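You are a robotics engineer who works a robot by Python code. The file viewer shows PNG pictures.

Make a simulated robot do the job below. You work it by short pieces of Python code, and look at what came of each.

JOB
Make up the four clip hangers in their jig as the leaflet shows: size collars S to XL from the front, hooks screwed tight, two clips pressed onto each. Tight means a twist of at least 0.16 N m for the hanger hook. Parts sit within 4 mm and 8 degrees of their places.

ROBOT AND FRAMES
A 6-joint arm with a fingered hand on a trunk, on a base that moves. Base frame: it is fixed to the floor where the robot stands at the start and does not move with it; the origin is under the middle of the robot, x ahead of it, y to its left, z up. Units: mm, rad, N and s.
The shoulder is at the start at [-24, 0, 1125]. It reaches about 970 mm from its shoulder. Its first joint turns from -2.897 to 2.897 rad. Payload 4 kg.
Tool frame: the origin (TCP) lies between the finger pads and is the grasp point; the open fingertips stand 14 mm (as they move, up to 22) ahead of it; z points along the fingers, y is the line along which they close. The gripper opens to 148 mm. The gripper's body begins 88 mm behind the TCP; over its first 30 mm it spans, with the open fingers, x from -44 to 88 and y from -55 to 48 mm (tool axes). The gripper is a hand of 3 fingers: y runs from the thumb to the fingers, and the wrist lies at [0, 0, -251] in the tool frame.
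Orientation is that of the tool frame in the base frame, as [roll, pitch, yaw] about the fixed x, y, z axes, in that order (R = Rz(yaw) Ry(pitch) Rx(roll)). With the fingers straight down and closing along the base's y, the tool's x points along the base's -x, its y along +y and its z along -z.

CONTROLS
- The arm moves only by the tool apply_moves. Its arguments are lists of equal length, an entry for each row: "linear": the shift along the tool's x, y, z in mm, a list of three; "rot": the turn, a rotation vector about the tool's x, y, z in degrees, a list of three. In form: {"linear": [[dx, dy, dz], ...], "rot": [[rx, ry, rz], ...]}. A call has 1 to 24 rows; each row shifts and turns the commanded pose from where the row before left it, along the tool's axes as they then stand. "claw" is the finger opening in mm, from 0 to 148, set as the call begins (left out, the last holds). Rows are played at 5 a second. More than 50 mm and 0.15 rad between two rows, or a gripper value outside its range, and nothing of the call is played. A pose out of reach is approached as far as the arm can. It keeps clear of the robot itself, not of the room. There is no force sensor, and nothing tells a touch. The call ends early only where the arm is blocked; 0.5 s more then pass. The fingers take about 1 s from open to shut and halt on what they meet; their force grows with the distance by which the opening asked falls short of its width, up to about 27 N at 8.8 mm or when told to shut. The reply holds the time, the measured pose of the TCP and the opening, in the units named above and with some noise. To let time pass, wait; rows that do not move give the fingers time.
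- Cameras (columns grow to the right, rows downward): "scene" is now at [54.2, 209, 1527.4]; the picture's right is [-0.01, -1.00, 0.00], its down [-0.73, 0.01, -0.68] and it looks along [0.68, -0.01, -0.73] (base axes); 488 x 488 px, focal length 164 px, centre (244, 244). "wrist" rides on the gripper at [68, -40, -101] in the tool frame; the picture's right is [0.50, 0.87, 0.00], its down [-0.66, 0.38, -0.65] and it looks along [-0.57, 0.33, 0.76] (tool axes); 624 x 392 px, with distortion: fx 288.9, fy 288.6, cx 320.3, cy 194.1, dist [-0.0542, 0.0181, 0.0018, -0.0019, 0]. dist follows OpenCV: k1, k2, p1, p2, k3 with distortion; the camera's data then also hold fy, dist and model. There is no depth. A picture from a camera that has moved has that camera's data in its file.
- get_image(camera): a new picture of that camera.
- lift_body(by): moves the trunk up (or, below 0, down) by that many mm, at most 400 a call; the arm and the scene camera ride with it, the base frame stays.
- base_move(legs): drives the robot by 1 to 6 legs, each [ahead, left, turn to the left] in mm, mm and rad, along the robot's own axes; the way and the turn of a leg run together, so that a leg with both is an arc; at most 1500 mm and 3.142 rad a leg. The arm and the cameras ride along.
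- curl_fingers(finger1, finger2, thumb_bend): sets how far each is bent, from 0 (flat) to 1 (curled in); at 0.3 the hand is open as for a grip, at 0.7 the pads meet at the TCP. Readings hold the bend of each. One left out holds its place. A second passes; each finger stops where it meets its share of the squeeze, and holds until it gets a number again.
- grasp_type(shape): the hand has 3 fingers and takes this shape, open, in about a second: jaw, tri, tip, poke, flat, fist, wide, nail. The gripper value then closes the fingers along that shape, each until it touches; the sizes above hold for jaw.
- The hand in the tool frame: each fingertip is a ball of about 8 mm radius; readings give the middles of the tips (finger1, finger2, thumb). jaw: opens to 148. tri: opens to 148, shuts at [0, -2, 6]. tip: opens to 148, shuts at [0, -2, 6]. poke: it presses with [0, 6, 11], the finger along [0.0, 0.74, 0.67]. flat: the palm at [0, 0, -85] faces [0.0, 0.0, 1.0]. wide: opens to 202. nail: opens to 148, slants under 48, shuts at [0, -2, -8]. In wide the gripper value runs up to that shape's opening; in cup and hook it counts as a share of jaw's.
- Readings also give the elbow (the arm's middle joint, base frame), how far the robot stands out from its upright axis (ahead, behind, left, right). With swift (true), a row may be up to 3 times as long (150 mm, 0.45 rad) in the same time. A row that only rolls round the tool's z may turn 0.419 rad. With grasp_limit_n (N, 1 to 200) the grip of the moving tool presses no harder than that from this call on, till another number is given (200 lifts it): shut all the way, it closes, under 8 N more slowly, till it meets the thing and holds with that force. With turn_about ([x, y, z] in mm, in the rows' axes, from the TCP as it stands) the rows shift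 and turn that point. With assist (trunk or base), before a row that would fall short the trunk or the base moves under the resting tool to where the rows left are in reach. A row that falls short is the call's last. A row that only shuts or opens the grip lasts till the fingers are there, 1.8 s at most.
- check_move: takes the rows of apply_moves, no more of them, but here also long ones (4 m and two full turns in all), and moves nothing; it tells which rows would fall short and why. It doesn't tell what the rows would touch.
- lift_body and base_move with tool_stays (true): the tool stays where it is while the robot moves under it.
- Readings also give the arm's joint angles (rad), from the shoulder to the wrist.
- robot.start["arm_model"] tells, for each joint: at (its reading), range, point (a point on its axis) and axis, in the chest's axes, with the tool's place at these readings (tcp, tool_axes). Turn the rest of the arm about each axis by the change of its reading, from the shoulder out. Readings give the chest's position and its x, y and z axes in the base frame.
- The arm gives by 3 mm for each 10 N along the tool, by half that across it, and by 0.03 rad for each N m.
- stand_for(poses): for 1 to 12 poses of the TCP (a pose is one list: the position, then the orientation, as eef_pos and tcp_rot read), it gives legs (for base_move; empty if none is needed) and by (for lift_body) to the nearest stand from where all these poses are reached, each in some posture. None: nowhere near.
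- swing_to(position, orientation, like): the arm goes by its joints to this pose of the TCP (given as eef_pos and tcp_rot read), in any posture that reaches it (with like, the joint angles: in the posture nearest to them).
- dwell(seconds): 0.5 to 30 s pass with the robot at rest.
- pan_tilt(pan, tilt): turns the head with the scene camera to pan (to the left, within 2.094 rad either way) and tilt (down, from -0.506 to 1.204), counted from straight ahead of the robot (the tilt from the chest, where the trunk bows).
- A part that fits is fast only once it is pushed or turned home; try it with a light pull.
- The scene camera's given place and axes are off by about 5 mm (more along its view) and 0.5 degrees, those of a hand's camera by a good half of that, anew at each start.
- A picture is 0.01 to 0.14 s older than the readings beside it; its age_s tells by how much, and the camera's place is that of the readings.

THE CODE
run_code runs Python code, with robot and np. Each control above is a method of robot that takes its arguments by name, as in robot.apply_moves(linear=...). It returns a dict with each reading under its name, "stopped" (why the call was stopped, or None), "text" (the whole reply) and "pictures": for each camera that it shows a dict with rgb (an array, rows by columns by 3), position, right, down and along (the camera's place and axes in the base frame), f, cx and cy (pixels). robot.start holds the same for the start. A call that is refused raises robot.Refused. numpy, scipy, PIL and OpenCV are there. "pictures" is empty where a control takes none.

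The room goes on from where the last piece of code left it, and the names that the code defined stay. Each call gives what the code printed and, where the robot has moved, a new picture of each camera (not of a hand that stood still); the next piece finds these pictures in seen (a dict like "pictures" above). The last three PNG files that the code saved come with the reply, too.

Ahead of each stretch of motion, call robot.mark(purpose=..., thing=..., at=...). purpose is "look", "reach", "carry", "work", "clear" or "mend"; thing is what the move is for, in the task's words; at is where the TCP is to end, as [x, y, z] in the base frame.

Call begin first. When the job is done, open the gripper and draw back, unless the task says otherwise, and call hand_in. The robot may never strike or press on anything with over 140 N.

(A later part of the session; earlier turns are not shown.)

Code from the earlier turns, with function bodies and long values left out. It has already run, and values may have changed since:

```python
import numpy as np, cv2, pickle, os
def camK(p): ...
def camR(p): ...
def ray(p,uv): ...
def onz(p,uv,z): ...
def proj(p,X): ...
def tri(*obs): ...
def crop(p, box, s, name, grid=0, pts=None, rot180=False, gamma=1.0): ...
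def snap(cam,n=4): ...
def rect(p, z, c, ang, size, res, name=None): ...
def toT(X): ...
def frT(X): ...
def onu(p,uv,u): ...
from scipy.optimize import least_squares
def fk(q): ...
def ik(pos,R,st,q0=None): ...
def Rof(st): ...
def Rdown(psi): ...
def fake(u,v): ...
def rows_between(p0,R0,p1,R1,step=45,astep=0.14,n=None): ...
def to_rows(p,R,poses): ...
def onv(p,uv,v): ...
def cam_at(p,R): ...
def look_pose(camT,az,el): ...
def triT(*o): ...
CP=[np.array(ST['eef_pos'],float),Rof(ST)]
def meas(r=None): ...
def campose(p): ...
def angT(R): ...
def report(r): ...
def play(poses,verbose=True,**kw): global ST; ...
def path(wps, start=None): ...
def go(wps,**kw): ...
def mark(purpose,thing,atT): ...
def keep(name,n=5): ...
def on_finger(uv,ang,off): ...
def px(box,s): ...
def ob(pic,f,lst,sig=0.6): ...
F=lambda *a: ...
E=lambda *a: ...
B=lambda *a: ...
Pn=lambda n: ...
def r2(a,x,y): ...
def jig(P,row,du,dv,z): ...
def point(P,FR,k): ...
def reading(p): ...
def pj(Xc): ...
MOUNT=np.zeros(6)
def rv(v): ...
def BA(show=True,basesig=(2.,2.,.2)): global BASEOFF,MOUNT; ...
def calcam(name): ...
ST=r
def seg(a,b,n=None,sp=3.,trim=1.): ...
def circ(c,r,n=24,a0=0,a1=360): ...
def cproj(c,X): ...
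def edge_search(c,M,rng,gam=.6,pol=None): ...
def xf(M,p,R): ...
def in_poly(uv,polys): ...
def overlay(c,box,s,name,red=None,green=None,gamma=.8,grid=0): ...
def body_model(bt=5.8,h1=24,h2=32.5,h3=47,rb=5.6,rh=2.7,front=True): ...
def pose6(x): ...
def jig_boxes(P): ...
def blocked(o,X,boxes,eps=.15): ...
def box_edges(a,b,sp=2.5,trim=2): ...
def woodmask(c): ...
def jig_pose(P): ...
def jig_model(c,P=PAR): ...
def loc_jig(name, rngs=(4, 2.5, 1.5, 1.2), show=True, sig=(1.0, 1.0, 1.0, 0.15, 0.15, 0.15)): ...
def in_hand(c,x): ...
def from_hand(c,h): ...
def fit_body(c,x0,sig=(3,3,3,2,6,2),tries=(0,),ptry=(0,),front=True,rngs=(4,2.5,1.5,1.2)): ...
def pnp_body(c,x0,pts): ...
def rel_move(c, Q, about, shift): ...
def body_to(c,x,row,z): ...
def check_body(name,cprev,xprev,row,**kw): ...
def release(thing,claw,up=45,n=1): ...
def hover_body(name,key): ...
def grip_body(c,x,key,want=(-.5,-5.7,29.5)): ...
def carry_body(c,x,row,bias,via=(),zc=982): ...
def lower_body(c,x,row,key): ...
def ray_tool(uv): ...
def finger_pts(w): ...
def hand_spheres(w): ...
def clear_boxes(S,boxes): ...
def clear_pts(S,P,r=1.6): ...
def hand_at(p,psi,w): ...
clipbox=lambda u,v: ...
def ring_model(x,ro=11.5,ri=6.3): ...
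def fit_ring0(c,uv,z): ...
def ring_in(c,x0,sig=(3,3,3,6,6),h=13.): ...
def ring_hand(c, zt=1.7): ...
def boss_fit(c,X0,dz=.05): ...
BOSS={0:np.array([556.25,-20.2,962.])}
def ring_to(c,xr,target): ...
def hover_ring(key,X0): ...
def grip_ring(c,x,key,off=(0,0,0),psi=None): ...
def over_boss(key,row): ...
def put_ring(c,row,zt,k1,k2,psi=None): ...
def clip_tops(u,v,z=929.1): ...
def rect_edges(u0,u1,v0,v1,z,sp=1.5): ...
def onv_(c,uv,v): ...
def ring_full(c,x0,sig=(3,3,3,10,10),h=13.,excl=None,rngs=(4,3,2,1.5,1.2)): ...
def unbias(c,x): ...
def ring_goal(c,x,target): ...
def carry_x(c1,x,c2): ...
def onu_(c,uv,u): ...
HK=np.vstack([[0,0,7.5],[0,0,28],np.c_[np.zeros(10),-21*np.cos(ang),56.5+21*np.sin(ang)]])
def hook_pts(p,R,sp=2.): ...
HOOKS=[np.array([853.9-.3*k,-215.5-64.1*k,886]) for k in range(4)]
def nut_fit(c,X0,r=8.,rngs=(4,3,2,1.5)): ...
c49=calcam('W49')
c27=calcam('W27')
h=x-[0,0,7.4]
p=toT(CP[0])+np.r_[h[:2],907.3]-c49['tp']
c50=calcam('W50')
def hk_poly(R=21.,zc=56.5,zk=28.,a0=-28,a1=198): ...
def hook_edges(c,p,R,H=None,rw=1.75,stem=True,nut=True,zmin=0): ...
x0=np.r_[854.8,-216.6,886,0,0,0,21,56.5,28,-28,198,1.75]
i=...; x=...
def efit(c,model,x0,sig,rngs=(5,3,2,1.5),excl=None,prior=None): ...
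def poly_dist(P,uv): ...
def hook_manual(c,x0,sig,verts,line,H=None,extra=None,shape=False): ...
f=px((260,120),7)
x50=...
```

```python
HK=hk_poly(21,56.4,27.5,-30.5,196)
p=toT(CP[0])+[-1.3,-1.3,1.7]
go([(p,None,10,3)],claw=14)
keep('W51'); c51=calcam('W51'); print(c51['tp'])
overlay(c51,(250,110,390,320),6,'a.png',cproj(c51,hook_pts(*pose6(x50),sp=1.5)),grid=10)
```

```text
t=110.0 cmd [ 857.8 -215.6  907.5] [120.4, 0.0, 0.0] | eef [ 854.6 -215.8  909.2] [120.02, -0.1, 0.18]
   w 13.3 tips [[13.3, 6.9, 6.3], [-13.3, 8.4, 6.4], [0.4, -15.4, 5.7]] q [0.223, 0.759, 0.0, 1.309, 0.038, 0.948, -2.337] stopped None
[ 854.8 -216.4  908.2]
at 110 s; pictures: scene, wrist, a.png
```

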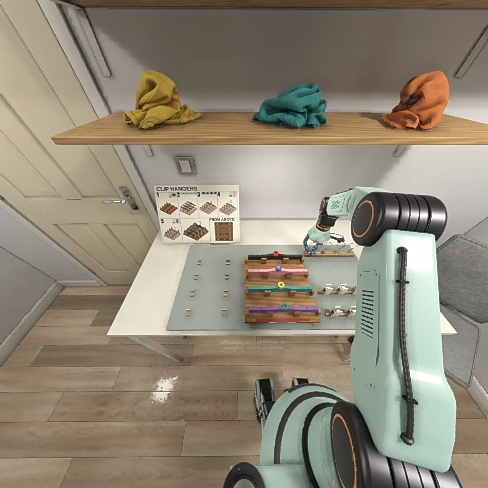

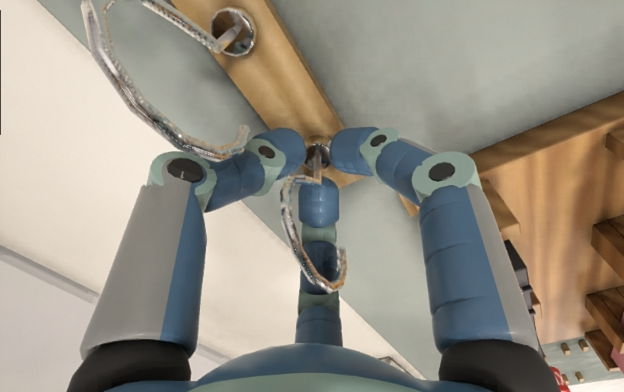

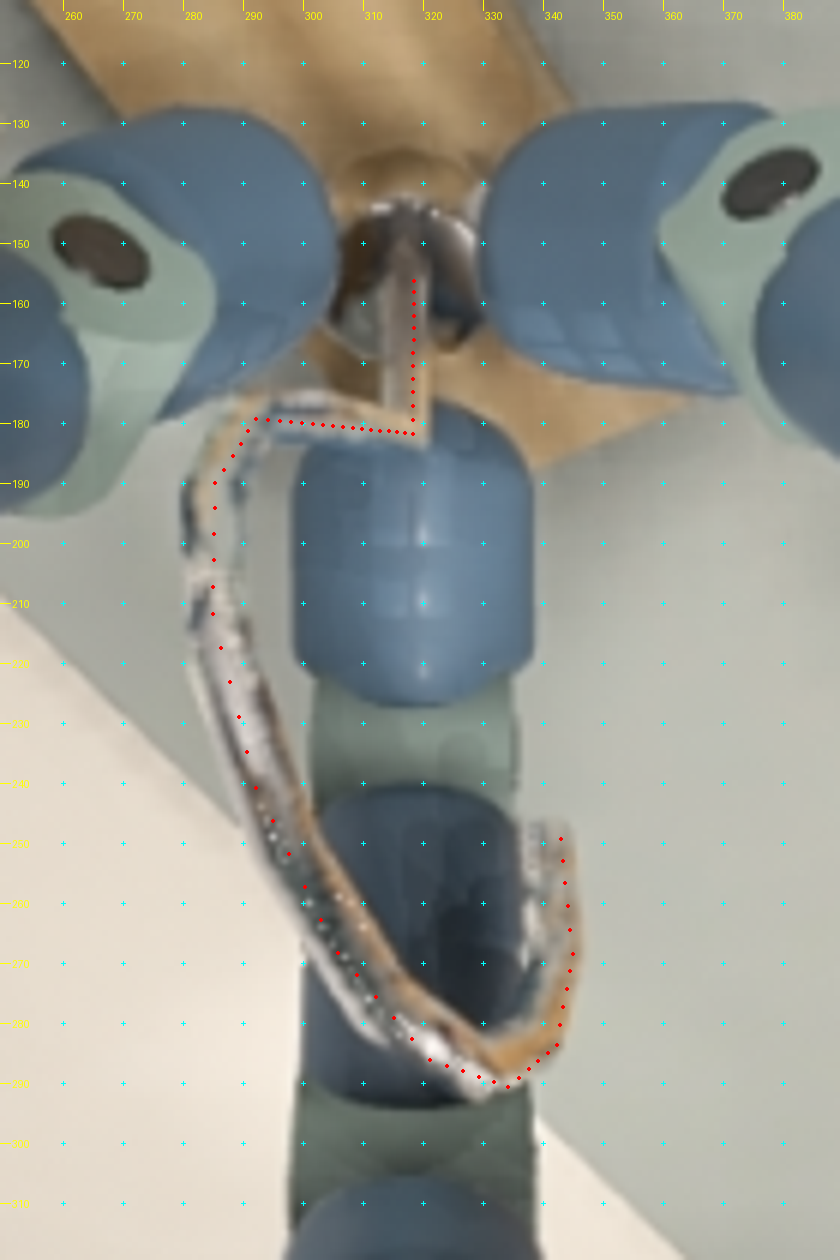

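```python
p=toT(CP[0])
go([(p,None,10,3)],claw=0,grasp_limit_n=12)
keep('W52'); c52=calcam('W52'); print(c52['tp'])
overlay(c52,(250,110,390,320),6,'a.png',cproj(c52,hook_pts(*pose6(x50),sp=1.5)),grid=10)
```

```text
t=111.3 cmd [ 857.8 -215.6  907.5] [120.4, 0.0, 0.0] | eef [ 854.6 -215.8  909.1] [120.02, -0.1, 0.18]
   w 1.2 tips [[6.8, 3.8, 4.6], [-6.6, 3.8, 5.2], [0.2, -7.0, 5.3]] q [0.222, 0.759, 0.0, 1.309, 0.038, 0.948, -2.337] stopped None
[ 854.9 -216.5  908.1]
at 111 s; pictures: scene, wrist, a.png
```

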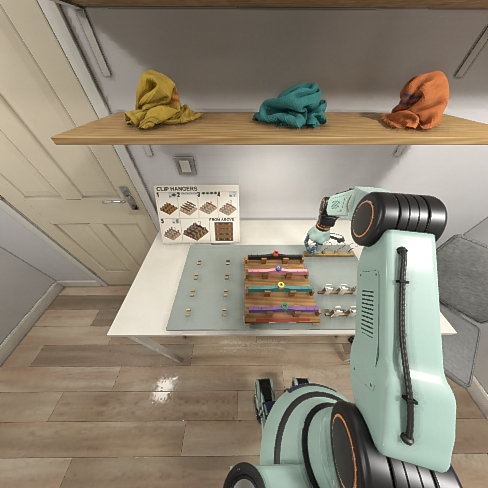

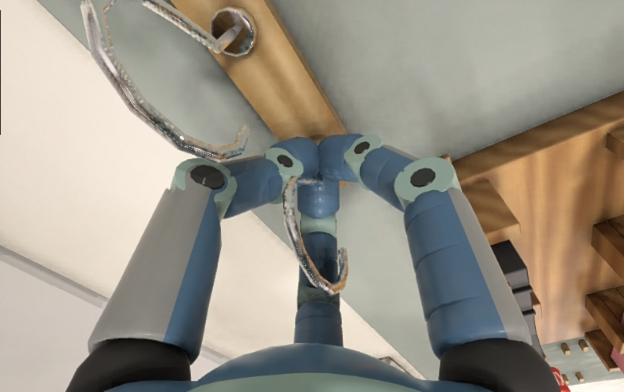

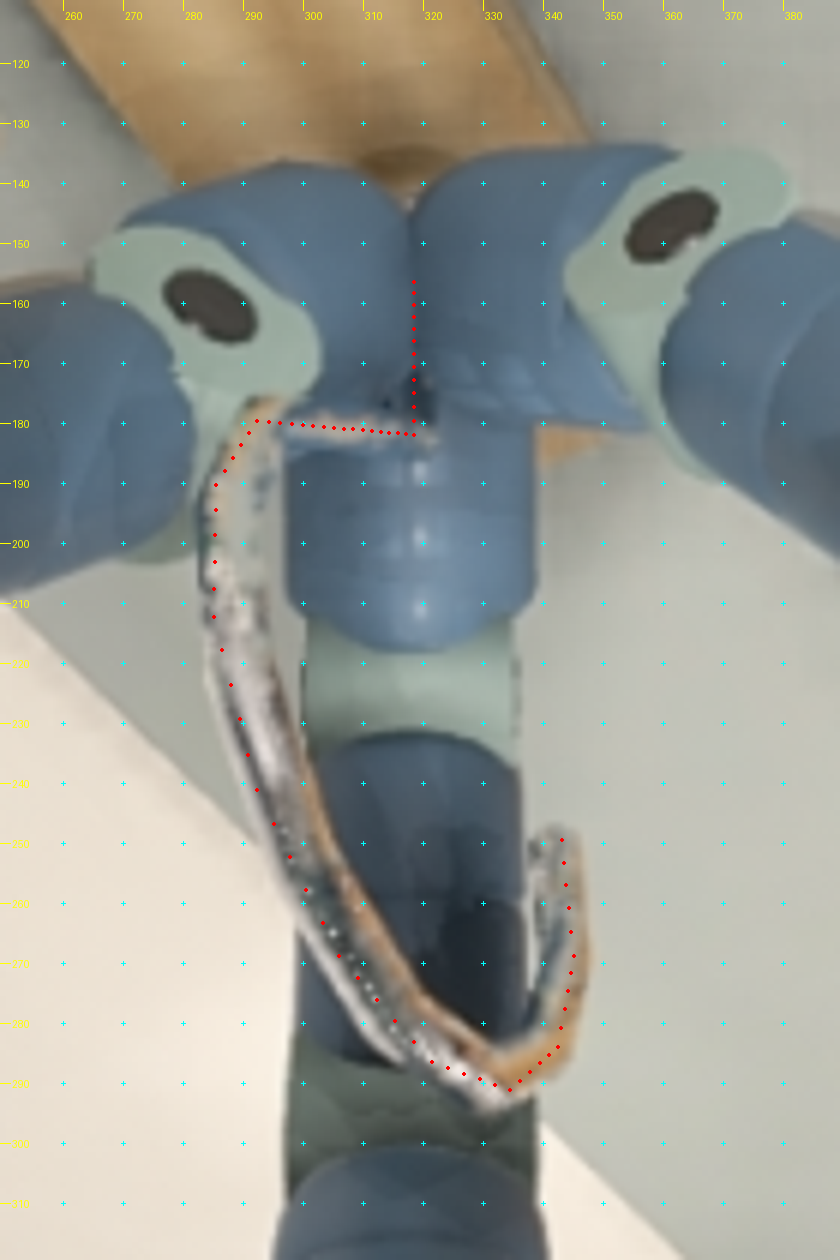

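```python
mark('carry','first hanger hook',[556,-20,994])
p=toT(CP[0])
go([(p+[0,0,12],None,6),(p+[0,0,36],None,12)])
keep('W53'); c53=calcam('W53'); print(c53['tp'])
hh=in_hand(c52,x50[:6])
overlay(c53,(250,90,390,320),6,'a.png',cproj(c53,hook_pts(*pose6(from_hand(c53,hh)),sp=1.5)),grid=10)
S=snap('scene',8); crop(S,(295,225,345,262),18,'b.png')
```

```text
t=112.5 cmd [ 857.8 -215.6  943.5] [120.4, 0.0, 0.0] | eef [ 854.6 -216.4  944.4] [120.02, -0.1, 0.18]
   w 1.0 tips [[6.8, 3.8, 4.6], [-6.6, 3.8, 5.2], [1.4, -7.0, 5.7]] q [0.223, 0.71, 0.0, 1.293, 0.037, 1.011, -2.337] stopped None
[ 854.6 -216.1  943.6]
at 112 s; pictures: scene, wrist, a.png, b.png
```

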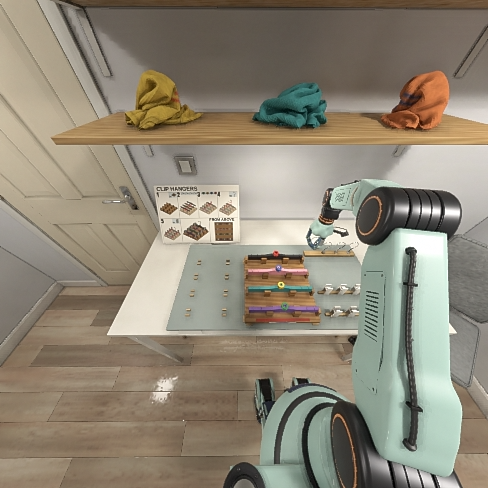

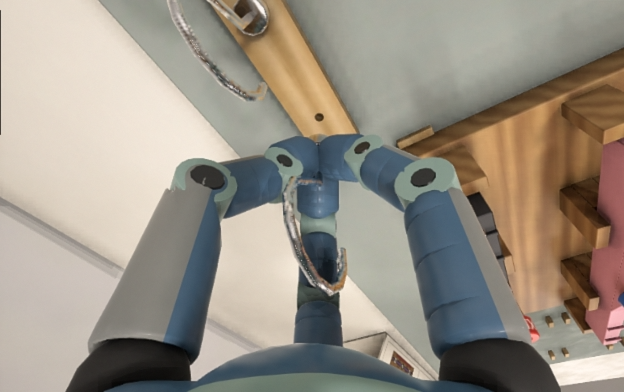

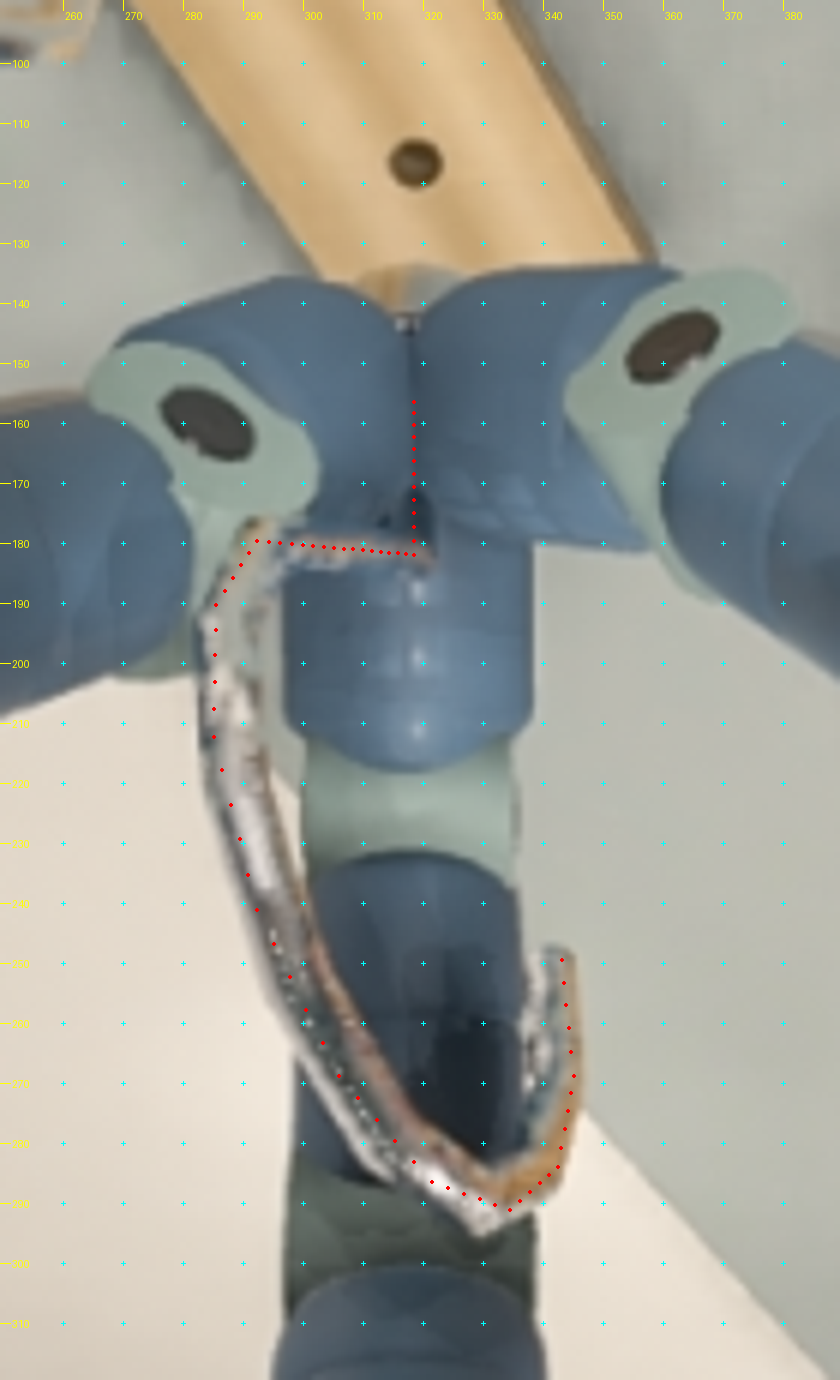

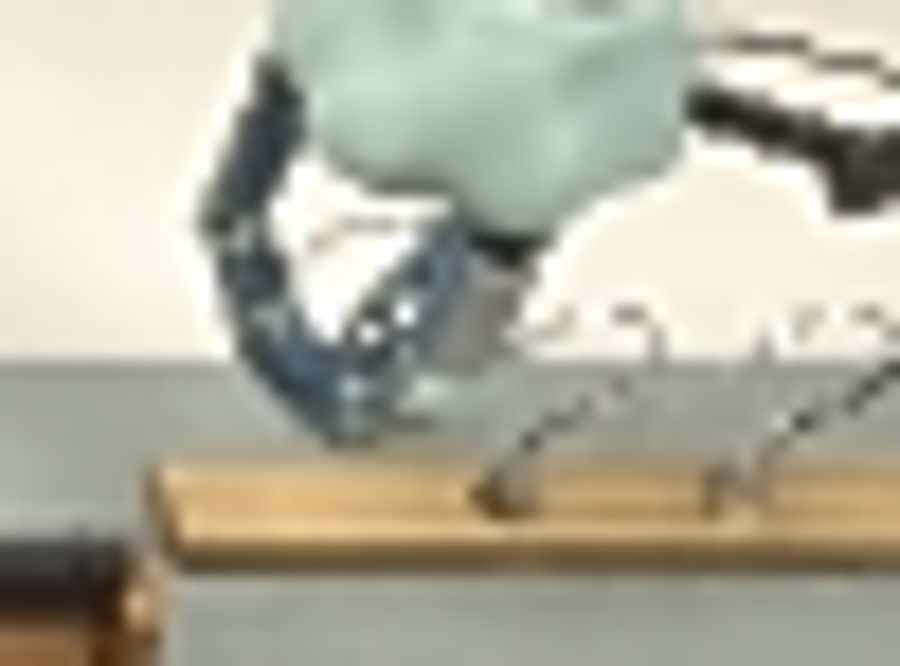

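```python
xh,ih=efit(c53,lambda x:circ(x[:3],x[3],24),np.r_[onz(c53,(318.7,116.6),886),2.7],[2,2,.05,.5],rngs=(2,1.5,1.2)); print('rack hole',np.round(xh,2).tolist(),'in tool',c53['tR'].T@(xh[:3]-c53['tp']), 'hook in tool',hh[0])
p=toT(CP[0])
go([(p+[-3,2,40],None,42),([800,-185,1010],120.3,45),([575,-32,1018],120.3,42),([559,-21,1014],120.3,25)])
keep('W54'); c54=loc_jig('W54'); print(c54['tp'])
xb,ib=boss_fit(c54,BOSS[0])
overlay(c54,(250,80,390,320),5.5,'a.png',np.vstack([ib['uv'],cproj(c54,hook_pts(*pose6(from_hand(c54,hh)),sp=1.5))]),ib['q'],grid=10)
overlay(c54,(0,0,624,392),2.5,'b.png',c54['jfit']['uv'],c54['jfit']['q'])
```

```text
rack hole [853.82, -216.39, 886.0, 2.56] in tool [ 0.8 -0.1 57.6] hook in tool [ 0.7 -0.1 22.1]
t=115.0 cmd [ 559.  -21. 1014.] [120.3, 0.0, 0.0] | eef [ 555.7  -21.9 1015.4] [119.96, 0.16, 0.07]
   w 2.0 tips [[7.4, 2.8, 5.0], [-5.6, 3.4, 5.7], [-0.2, -6.8, 4.9]] q [-0.218, -0.099, 0.0, 2.386, -0.044, 0.726, -1.847] stopped None
W54 dpose [-0.71, 0.85, 0.38, -0.08, -0.1, 0.09] [0.09, 0.13, 0.18, 0.05, 0.05, 0.02] 255 0.23
[ 554.1  -20.7 1014.5]
boss [555.74, -18.65, 962.0] [0.06, 0.07, 0.05] 0.24 48
at 115 s; pictures: scene, wrist, a.png, b.png
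```

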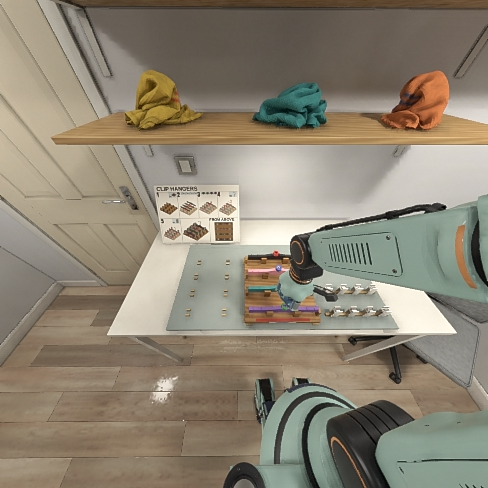

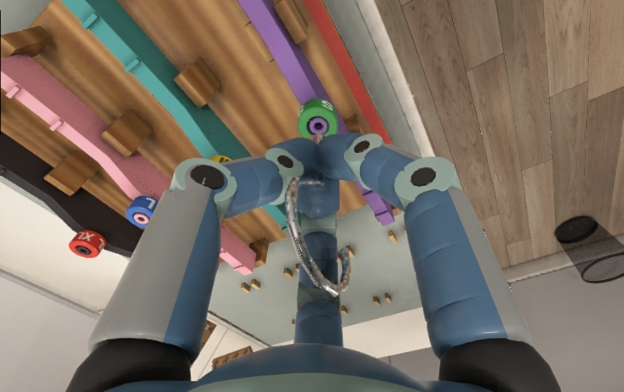

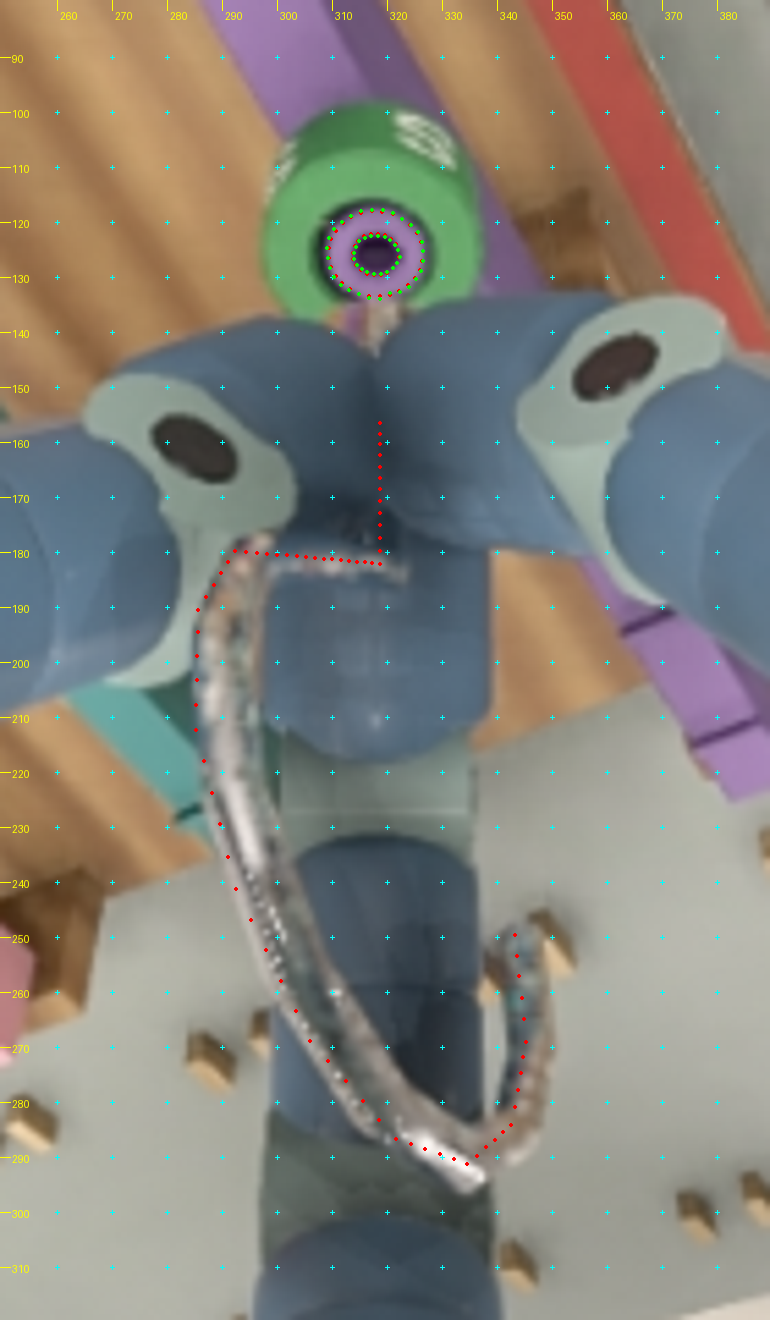

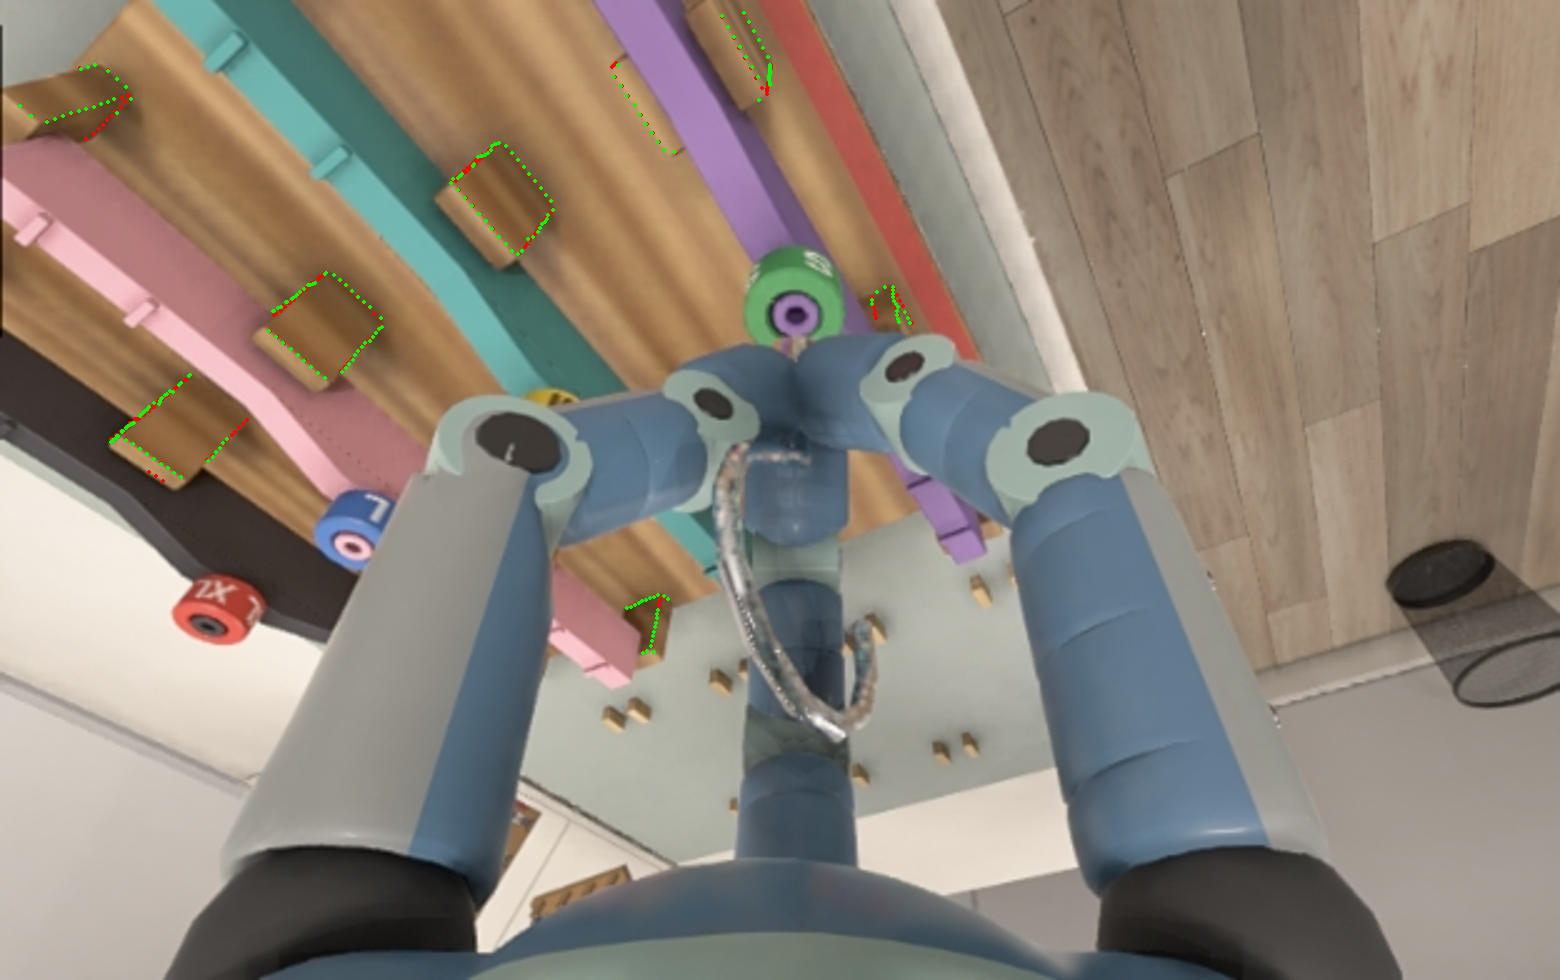

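```python
def boss_px(c,X0):
    X=np.array(X0,float); d=X-c['position']; d/=np.linalg.norm(d)
    x,i=efit(c,lambda x:np.vstack([circ(x,5.1,28),circ(x,2.5,20)]),X,[2,2,.05],rngs=(3,2,1.5,1.2)); return cproj(c,x)[0],i['med']
def recal(n):
    return loc_jig(n,show=False)
CC={n:recal(n) for n in ['W35','W36','W37','W41','W42','W43','W46','W47','W48','W49','W54']}
for row,names in [(0,['W35','W36','W37','W54']),(1,['W41','W42','W43']),(2,['W46','W47','W48','W49','W54'])]:
    o=[(CC[n],boss_px(CC[n],BOSS[row])[0]) for n in names]; print(row,tri(*o),[np.round(onz(c,uv,962)[:2],1).tolist() for c,uv in o])
c54=CC['W54']
f=px((250,80),5.5)
def stem_in_hand(c,x):
    p,R=pose6(x); a=c['tR'].T@(p-c['tp']); n=c['tR'].T@R[:,2]; return a+n*(5.2-a[2])/n[2],a
def hook_prior(c,z=22.1,sxy=.35):
    T=np.mean(c['st']['fingertips'],0)
    def g(x):
        s,a=stem_in_hand(c,x); return np.r_[(s[:2]-.5*T[:2])/sxy,(a[2]-z)/.6]
    return g
x54=hook_manual(c54,from_hand(c54,hh),[2,2,2,4,4,4],[(1,f(398,568)),(2,f(250,548)),(11,f(528,935))],[f(*q) for q in [(320,560),(230,620),(226,720),(245,820),(272,920),(318,1020),(372,1110),(430,1150),(470,1165),(525,1120),(533,1030)]],extra=hook_prior(c54))
print(stem_in_hand(c54,x54))
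overlay(c54,(250,110,390,320),5,'a.png',cproj(c54,np.vstack([hook_pts(*pose6(x54),sp=1.5),xf(circ([0,0,0],8.2,40),*pose6(x54))[:,:3]])))
```

```text
0 (array([555.4, -19.1, 963.1]), [0.1, 0.0, 0.0, 0.0]) [[555.0, -19.6], [555.0, -19.8], [555.0, -19.8], [555.7, -18.7]]
1 (array([635.2, -19.8, 962.4]), [0.1, 0.0, 0.0]) [[635.1, -20.1], [635.0, -20.1], [634.9, -20.1]]
2 (array([715. , -21.2, 962.9]), [0.6, 0.6, 0.3, 0.9, 0.2]) [[714.3, -22.2], [714.2, -21.8], [715.0, -21.5], [715.4, -19.9], [716.1, -20.6]]
hook [552.85, -20.95, 992.36, -1.17, -0.02, -1.38] [0.29, 0.38, 0.3, 0.53, 0.33, 0.29] rms 1.18
(array([1. , 0.7, 5.2]), array([ 1.2,  0.4, 22.1]))
at 115 s; pictures: a.png
```

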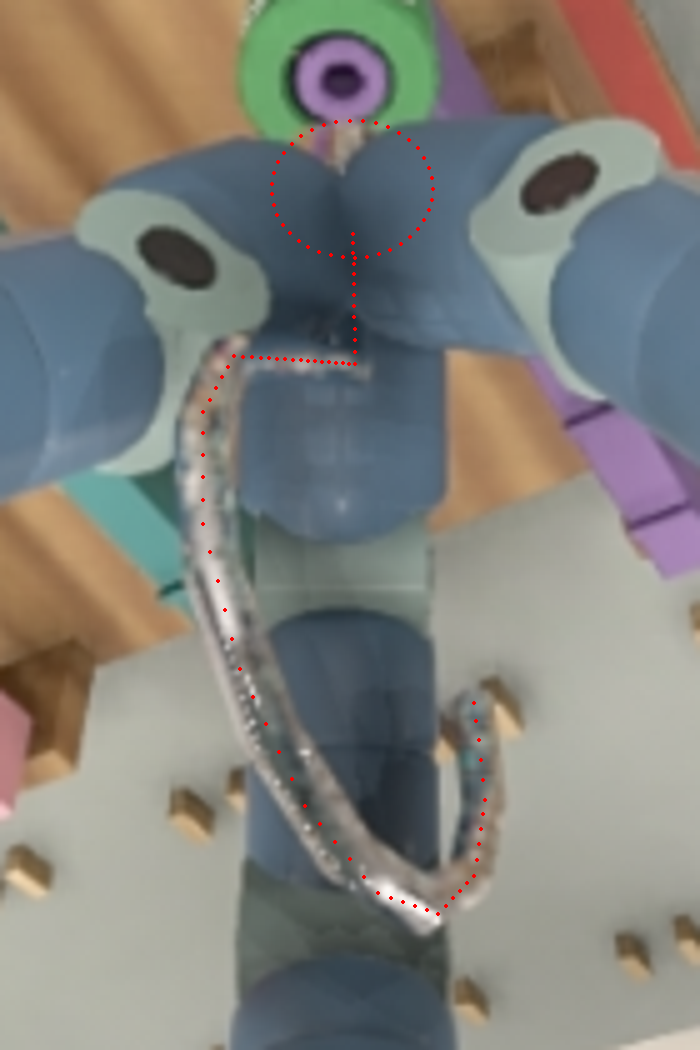

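```python
BOSS={0:np.array([555.4,-19.1,963.]),1:np.array([635.3,-19.6,963.]),2:np.array([715.,-21.2,963.]),3:np.array([795.3,-21.3,963.])}
hh=in_hand(c54,x54)
def stud(c,hh,L=9.): return c['tp']+c['tR']@(hh[0]+hh[1]@[0,0,-L])
d=BOSS[0]+[0,0,15-9]-stud(c54,hh); print(d)
go([(toT(CP[0])+d,None,10)])
keep('W55'); c55=loc_jig('W55'); d=BOSS[0]-stud(c55,hh); print('left',d, c55['tp'])
overlay(c55,(250,80,390,320),5,'a.png',cproj(c55,np.vstack([hook_pts(*pose6(from_hand(c55,hh)),sp=1.5),circ(BOSS[0]-[0,0,1],12,40)[:,:3]])))
```

```text
[  2.5   2.  -14.4]
t=115.8 cmd [561.5 -19.  999.6] [120.3, 0.0, 0.0] | eef [558.7 -17.6 999.3] [119.9, -0.15, 0.15]
   w 2.0 tips [[7.4, 2.8, 5.0], [-5.6, 3.4, 5.7], [0.2, -6.4, 5.2]] q [-0.222, -0.054, 0.0, 2.389, -0.04, 0.681, -1.843] stopped None
W55 dpose [-0.42, 1.37, -0.39, -0.11, -0.13, -0.01] [0.07, 0.1, 0.16, 0.05, 0.05, 0.02] 275 0.21
left [-1.1 -1.9 -5.3] [557.8 -16.8 999.4]
at 116 s; pictures: scene, wrist, a.png
```

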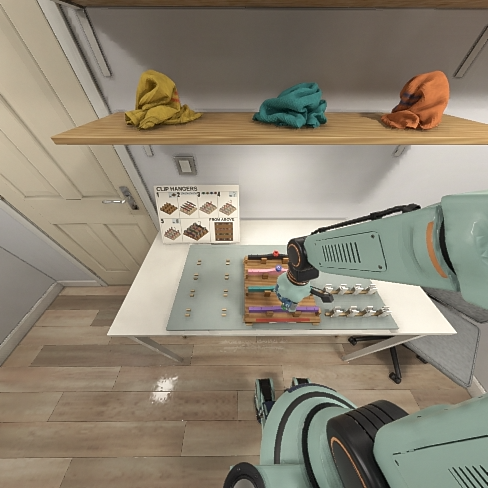

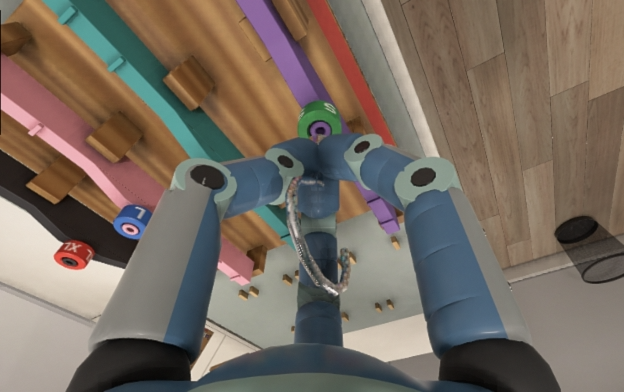

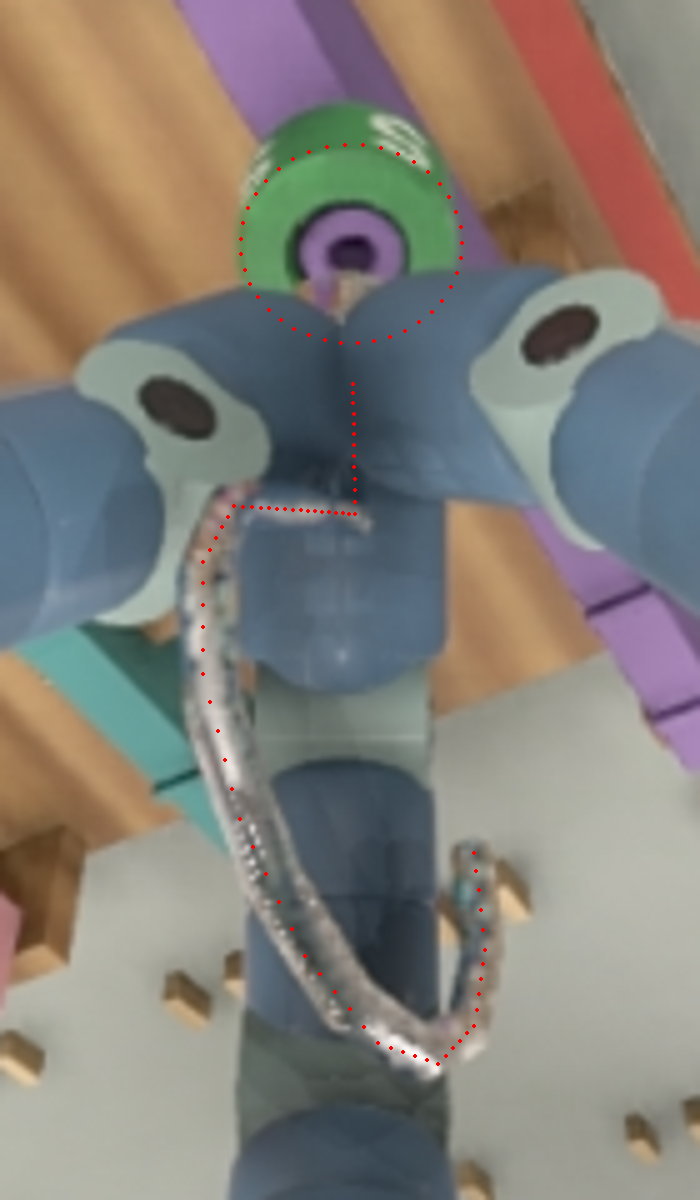

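```python
def hook_step(key,row,hh,L=9.,show=True):
    keep(key); c=loc_jig(key); d=BOSS[row]-stud(c,hh,L); nb=c['tp']+c['tR']@hh[0]
    print('left',np.round(d[:2],2).tolist(),'nut above boss',round(nb[2]-963,2),'tcp',c['tp'],'cmd-tcp',toT(CP[0])-c['tp'])
    if show: overlay(c,(250,90,390,320),5,'a.png',cproj(c,np.vstack([hook_pts(*pose6(from_hand(c,hh)),sp=1.5),circ(BOSS[row],5.1,30)[:,:3]])))
    return c,d
go([(toT(CP[0])+[d[0],d[1],-3],None,2)])
c56,d=hook_step('W56',0,hh)
```

```text
t=116.5 cmd [560.4 -20.8 996.6] [120.3, 0.0, 0.0] | eef [557.7 -20.9 998.8] [119.9, -0.05, 0.21]
   w 2.0 tips [[7.4, 2.8, 5.0], [-5.6, 3.4, 5.7], [0.2, -6.4, 5.2]] q [-0.215, -0.052, 0.0, 2.395, -0.038, 0.672, -1.85] stopped None
W56 dpose [-0.69, 1.0, -0.92, -0.07, -0.18, 0.02] [0.07, 0.11, 0.16, 0.05, 0.05, 0.02] 253 0.21
left [-0.28, 0.17] nut above boss 11.84 tcp [557.  -18.9 996.9] cmd-tcp [ 3.5 -1.9 -0.3]
at 117 s; pictures: scene, wrist, a.png
```

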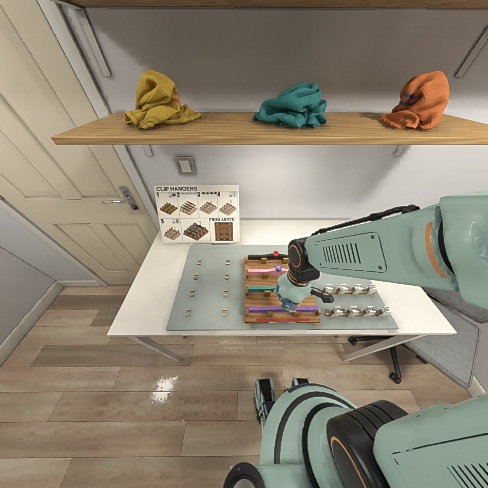

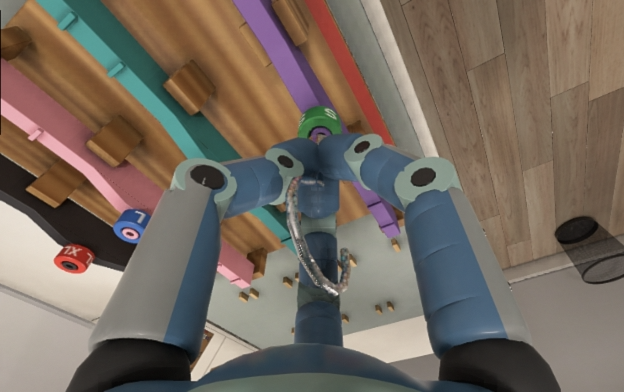

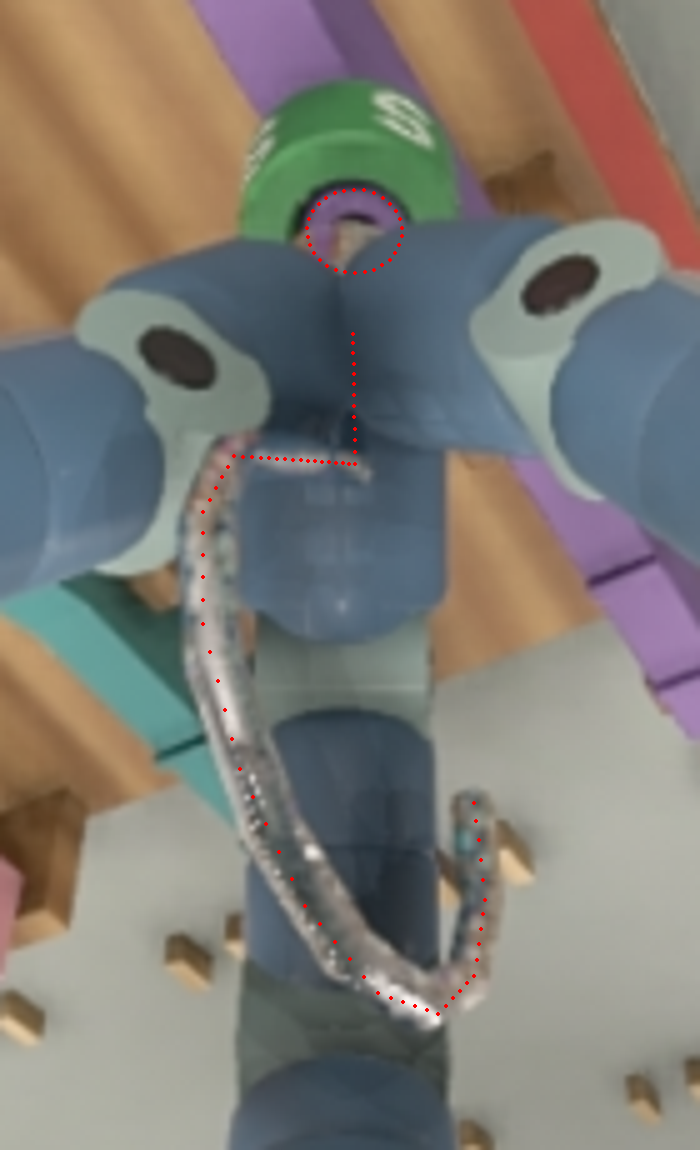

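```python
mark('work','first hanger hook',[557,-19,986])
go([(toT(CP[0])+[d[0],d[1],-6],None,1.5)])
c57,d=hook_step('W57',0,hh)
```

```text
t=117.7 cmd [560.2 -20.7 990.6] [120.3, 0.0, 0.0] | eef [557.9 -20.6 992.2] [119.9, -0.11, 0.31]
   w 2.0 tips [[7.4, 2.8, 5.0], [-6.4, 3.2, 4.2], [0.4, -6.4, 4.5]] q [-0.215, -0.038, 0.0, 2.402, -0.04, 0.651, -1.85] stopped None
W57 dpose [-0.44, 0.78, -0.36, -0.12, -0.13, 0.08] [0.06, 0.1, 0.16, 0.05, 0.05, 0.02] 236 0.21
left [-0.29, 0.57] nut above boss 6.21 tcp [557.  -19.3 991.3] cmd-tcp [ 3.1 -1.3 -0.7]
at 118 s; pictures: scene, wrist, a.png
```

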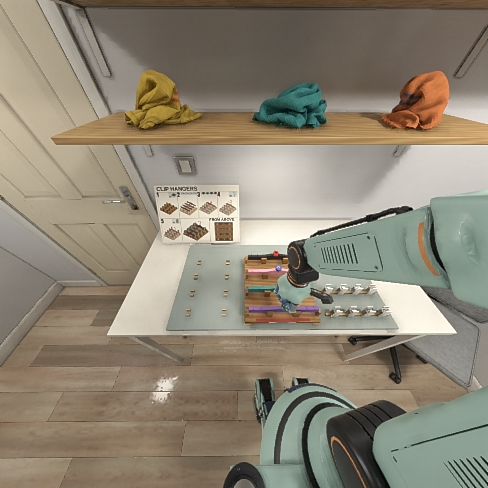

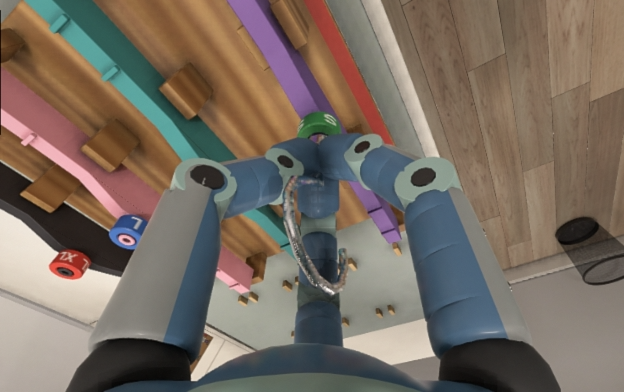

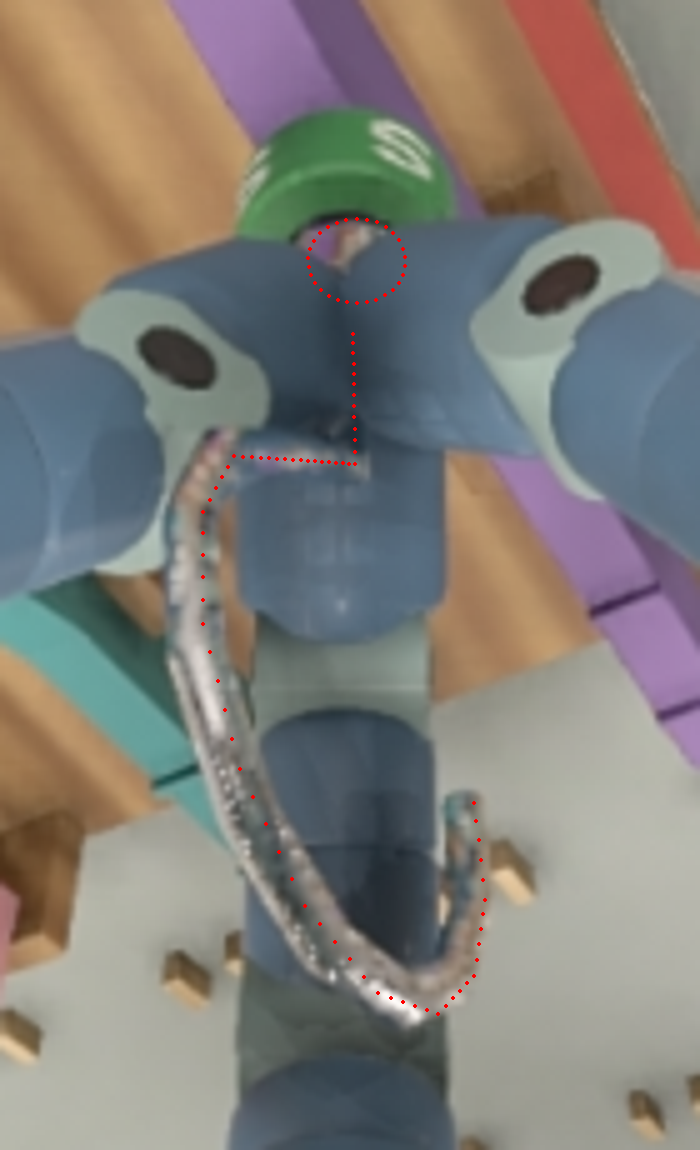

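```python
go([(toT(CP[0])+[-.2,.4,-3],None,1.5)])
c58,d=hook_step('W58',0,hh)
```

```text
t=118.8 cmd [560.  -20.3 987.6] [120.3, 0.0, 0.0] | eef [558.2 -20.3 991.9] [119.9, -0.21, 0.25]
   w 2.0 tips [[7.4, 2.8, 5.0], [-6.4, 3.2, 4.2], [0.4, -6.4, 4.5]] q [-0.215, -0.035, 0.0, 2.4, -0.04, 0.651, -1.848] stopped None
W58 dpose [-0.5, 0.84, -0.39, -0.08, -0.18, 0.06] [0.06, 0.1, 0.16, 0.05, 0.05, 0.02] 233 0.2
left [-0.5, 0.22] nut above boss 5.81 tcp [557.2 -19.  990.9] cmd-tcp [ 2.7 -1.3 -3.3]
at 119 s; pictures: scene, wrist, a.png
```

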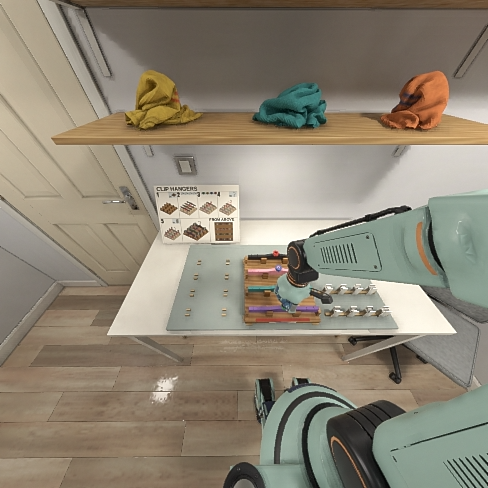

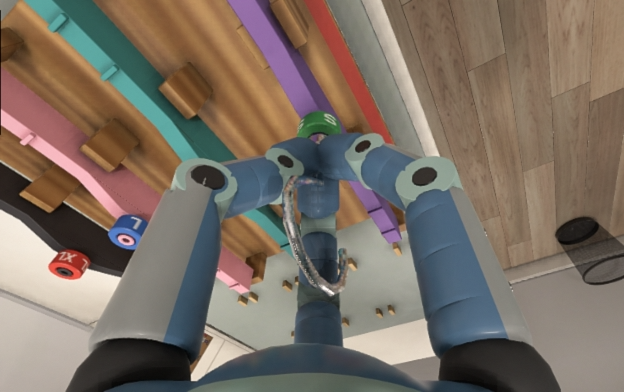

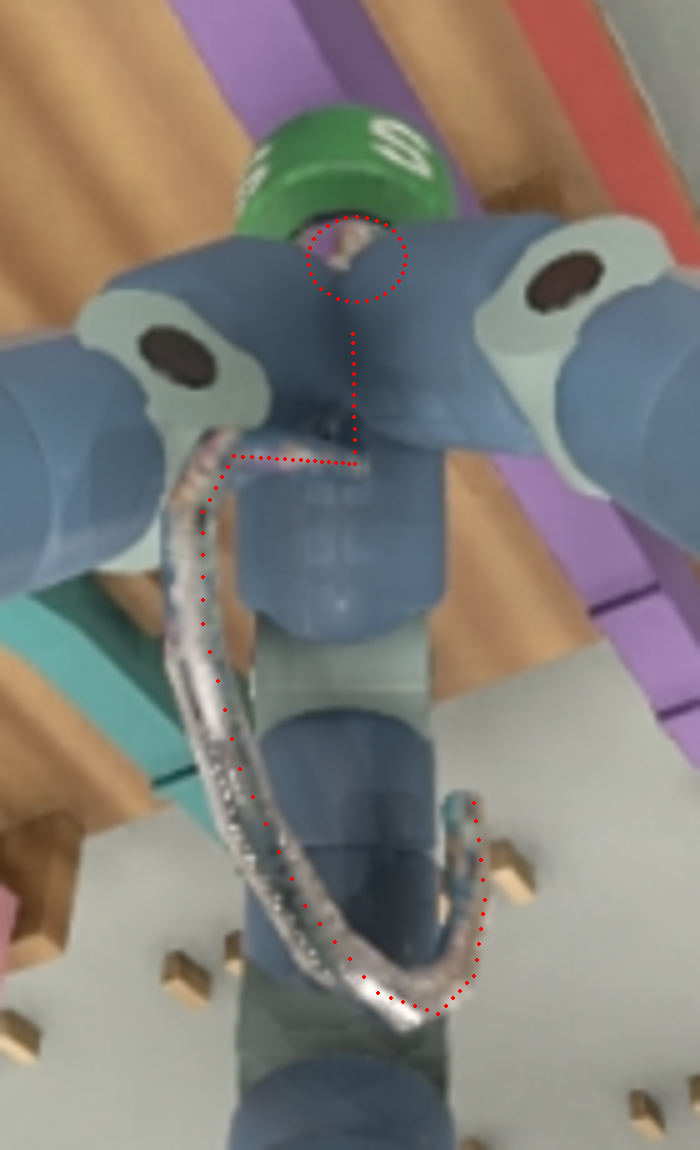

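```python
def psi_of(R): return angT(R)[0]
def spin(deg,dz=0,dxy=(0,0),step=23.5,**kw):
    # clockwise seen from above for deg>0, about the tool's own axis
    n=int(np.ceil(abs(deg)/step)); p,R=CP
    return play([(p+frT([dxy[0],dxy[1],dz])*k/n,R@rv([0,0,deg*k/n])) for k in range(1,n+1)],**kw)
def turn_limits():
    return [l for l in ST['text'].split('\n') if 'allow a turn' in l]
r=spin(120,dz=0,dxy=(-.3,.1)); print(turn_limits())
c59,d=hook_step('W59',0,hh)
```

```text
t=120.4 cmd [559.7 -20.2 987.6] [0.3, 0.0, 0.0] | eef [557.3 -20.  990.8] [0.09, -0.09, -0.34]
   w 1.1 tips [[7.4, 2.8, 5.0], [-5.3, 3.7, 4.9], [0.4, -6.4, 4.5]] q [-0.223, -0.037, 0.0, 2.402, -0.054, 0.651, 0.264] stopped None
["joints allow a turn about the tool's z of: [2.618, -3.142]"]
W59 dpose [-0.65, 0.89, -0.32, -0.02, -0.03, 0.08] [0.07, 0.09, 0.13, 0.05, 0.04, 0.02] 245 0.18
left [-1.34, -0.96] nut above boss 5.26 tcp [556.5 -19.3 990.4] cmd-tcp [ 3.2 -0.9 -2.7]
at 120 s; pictures: scene, wrist, a.png
```

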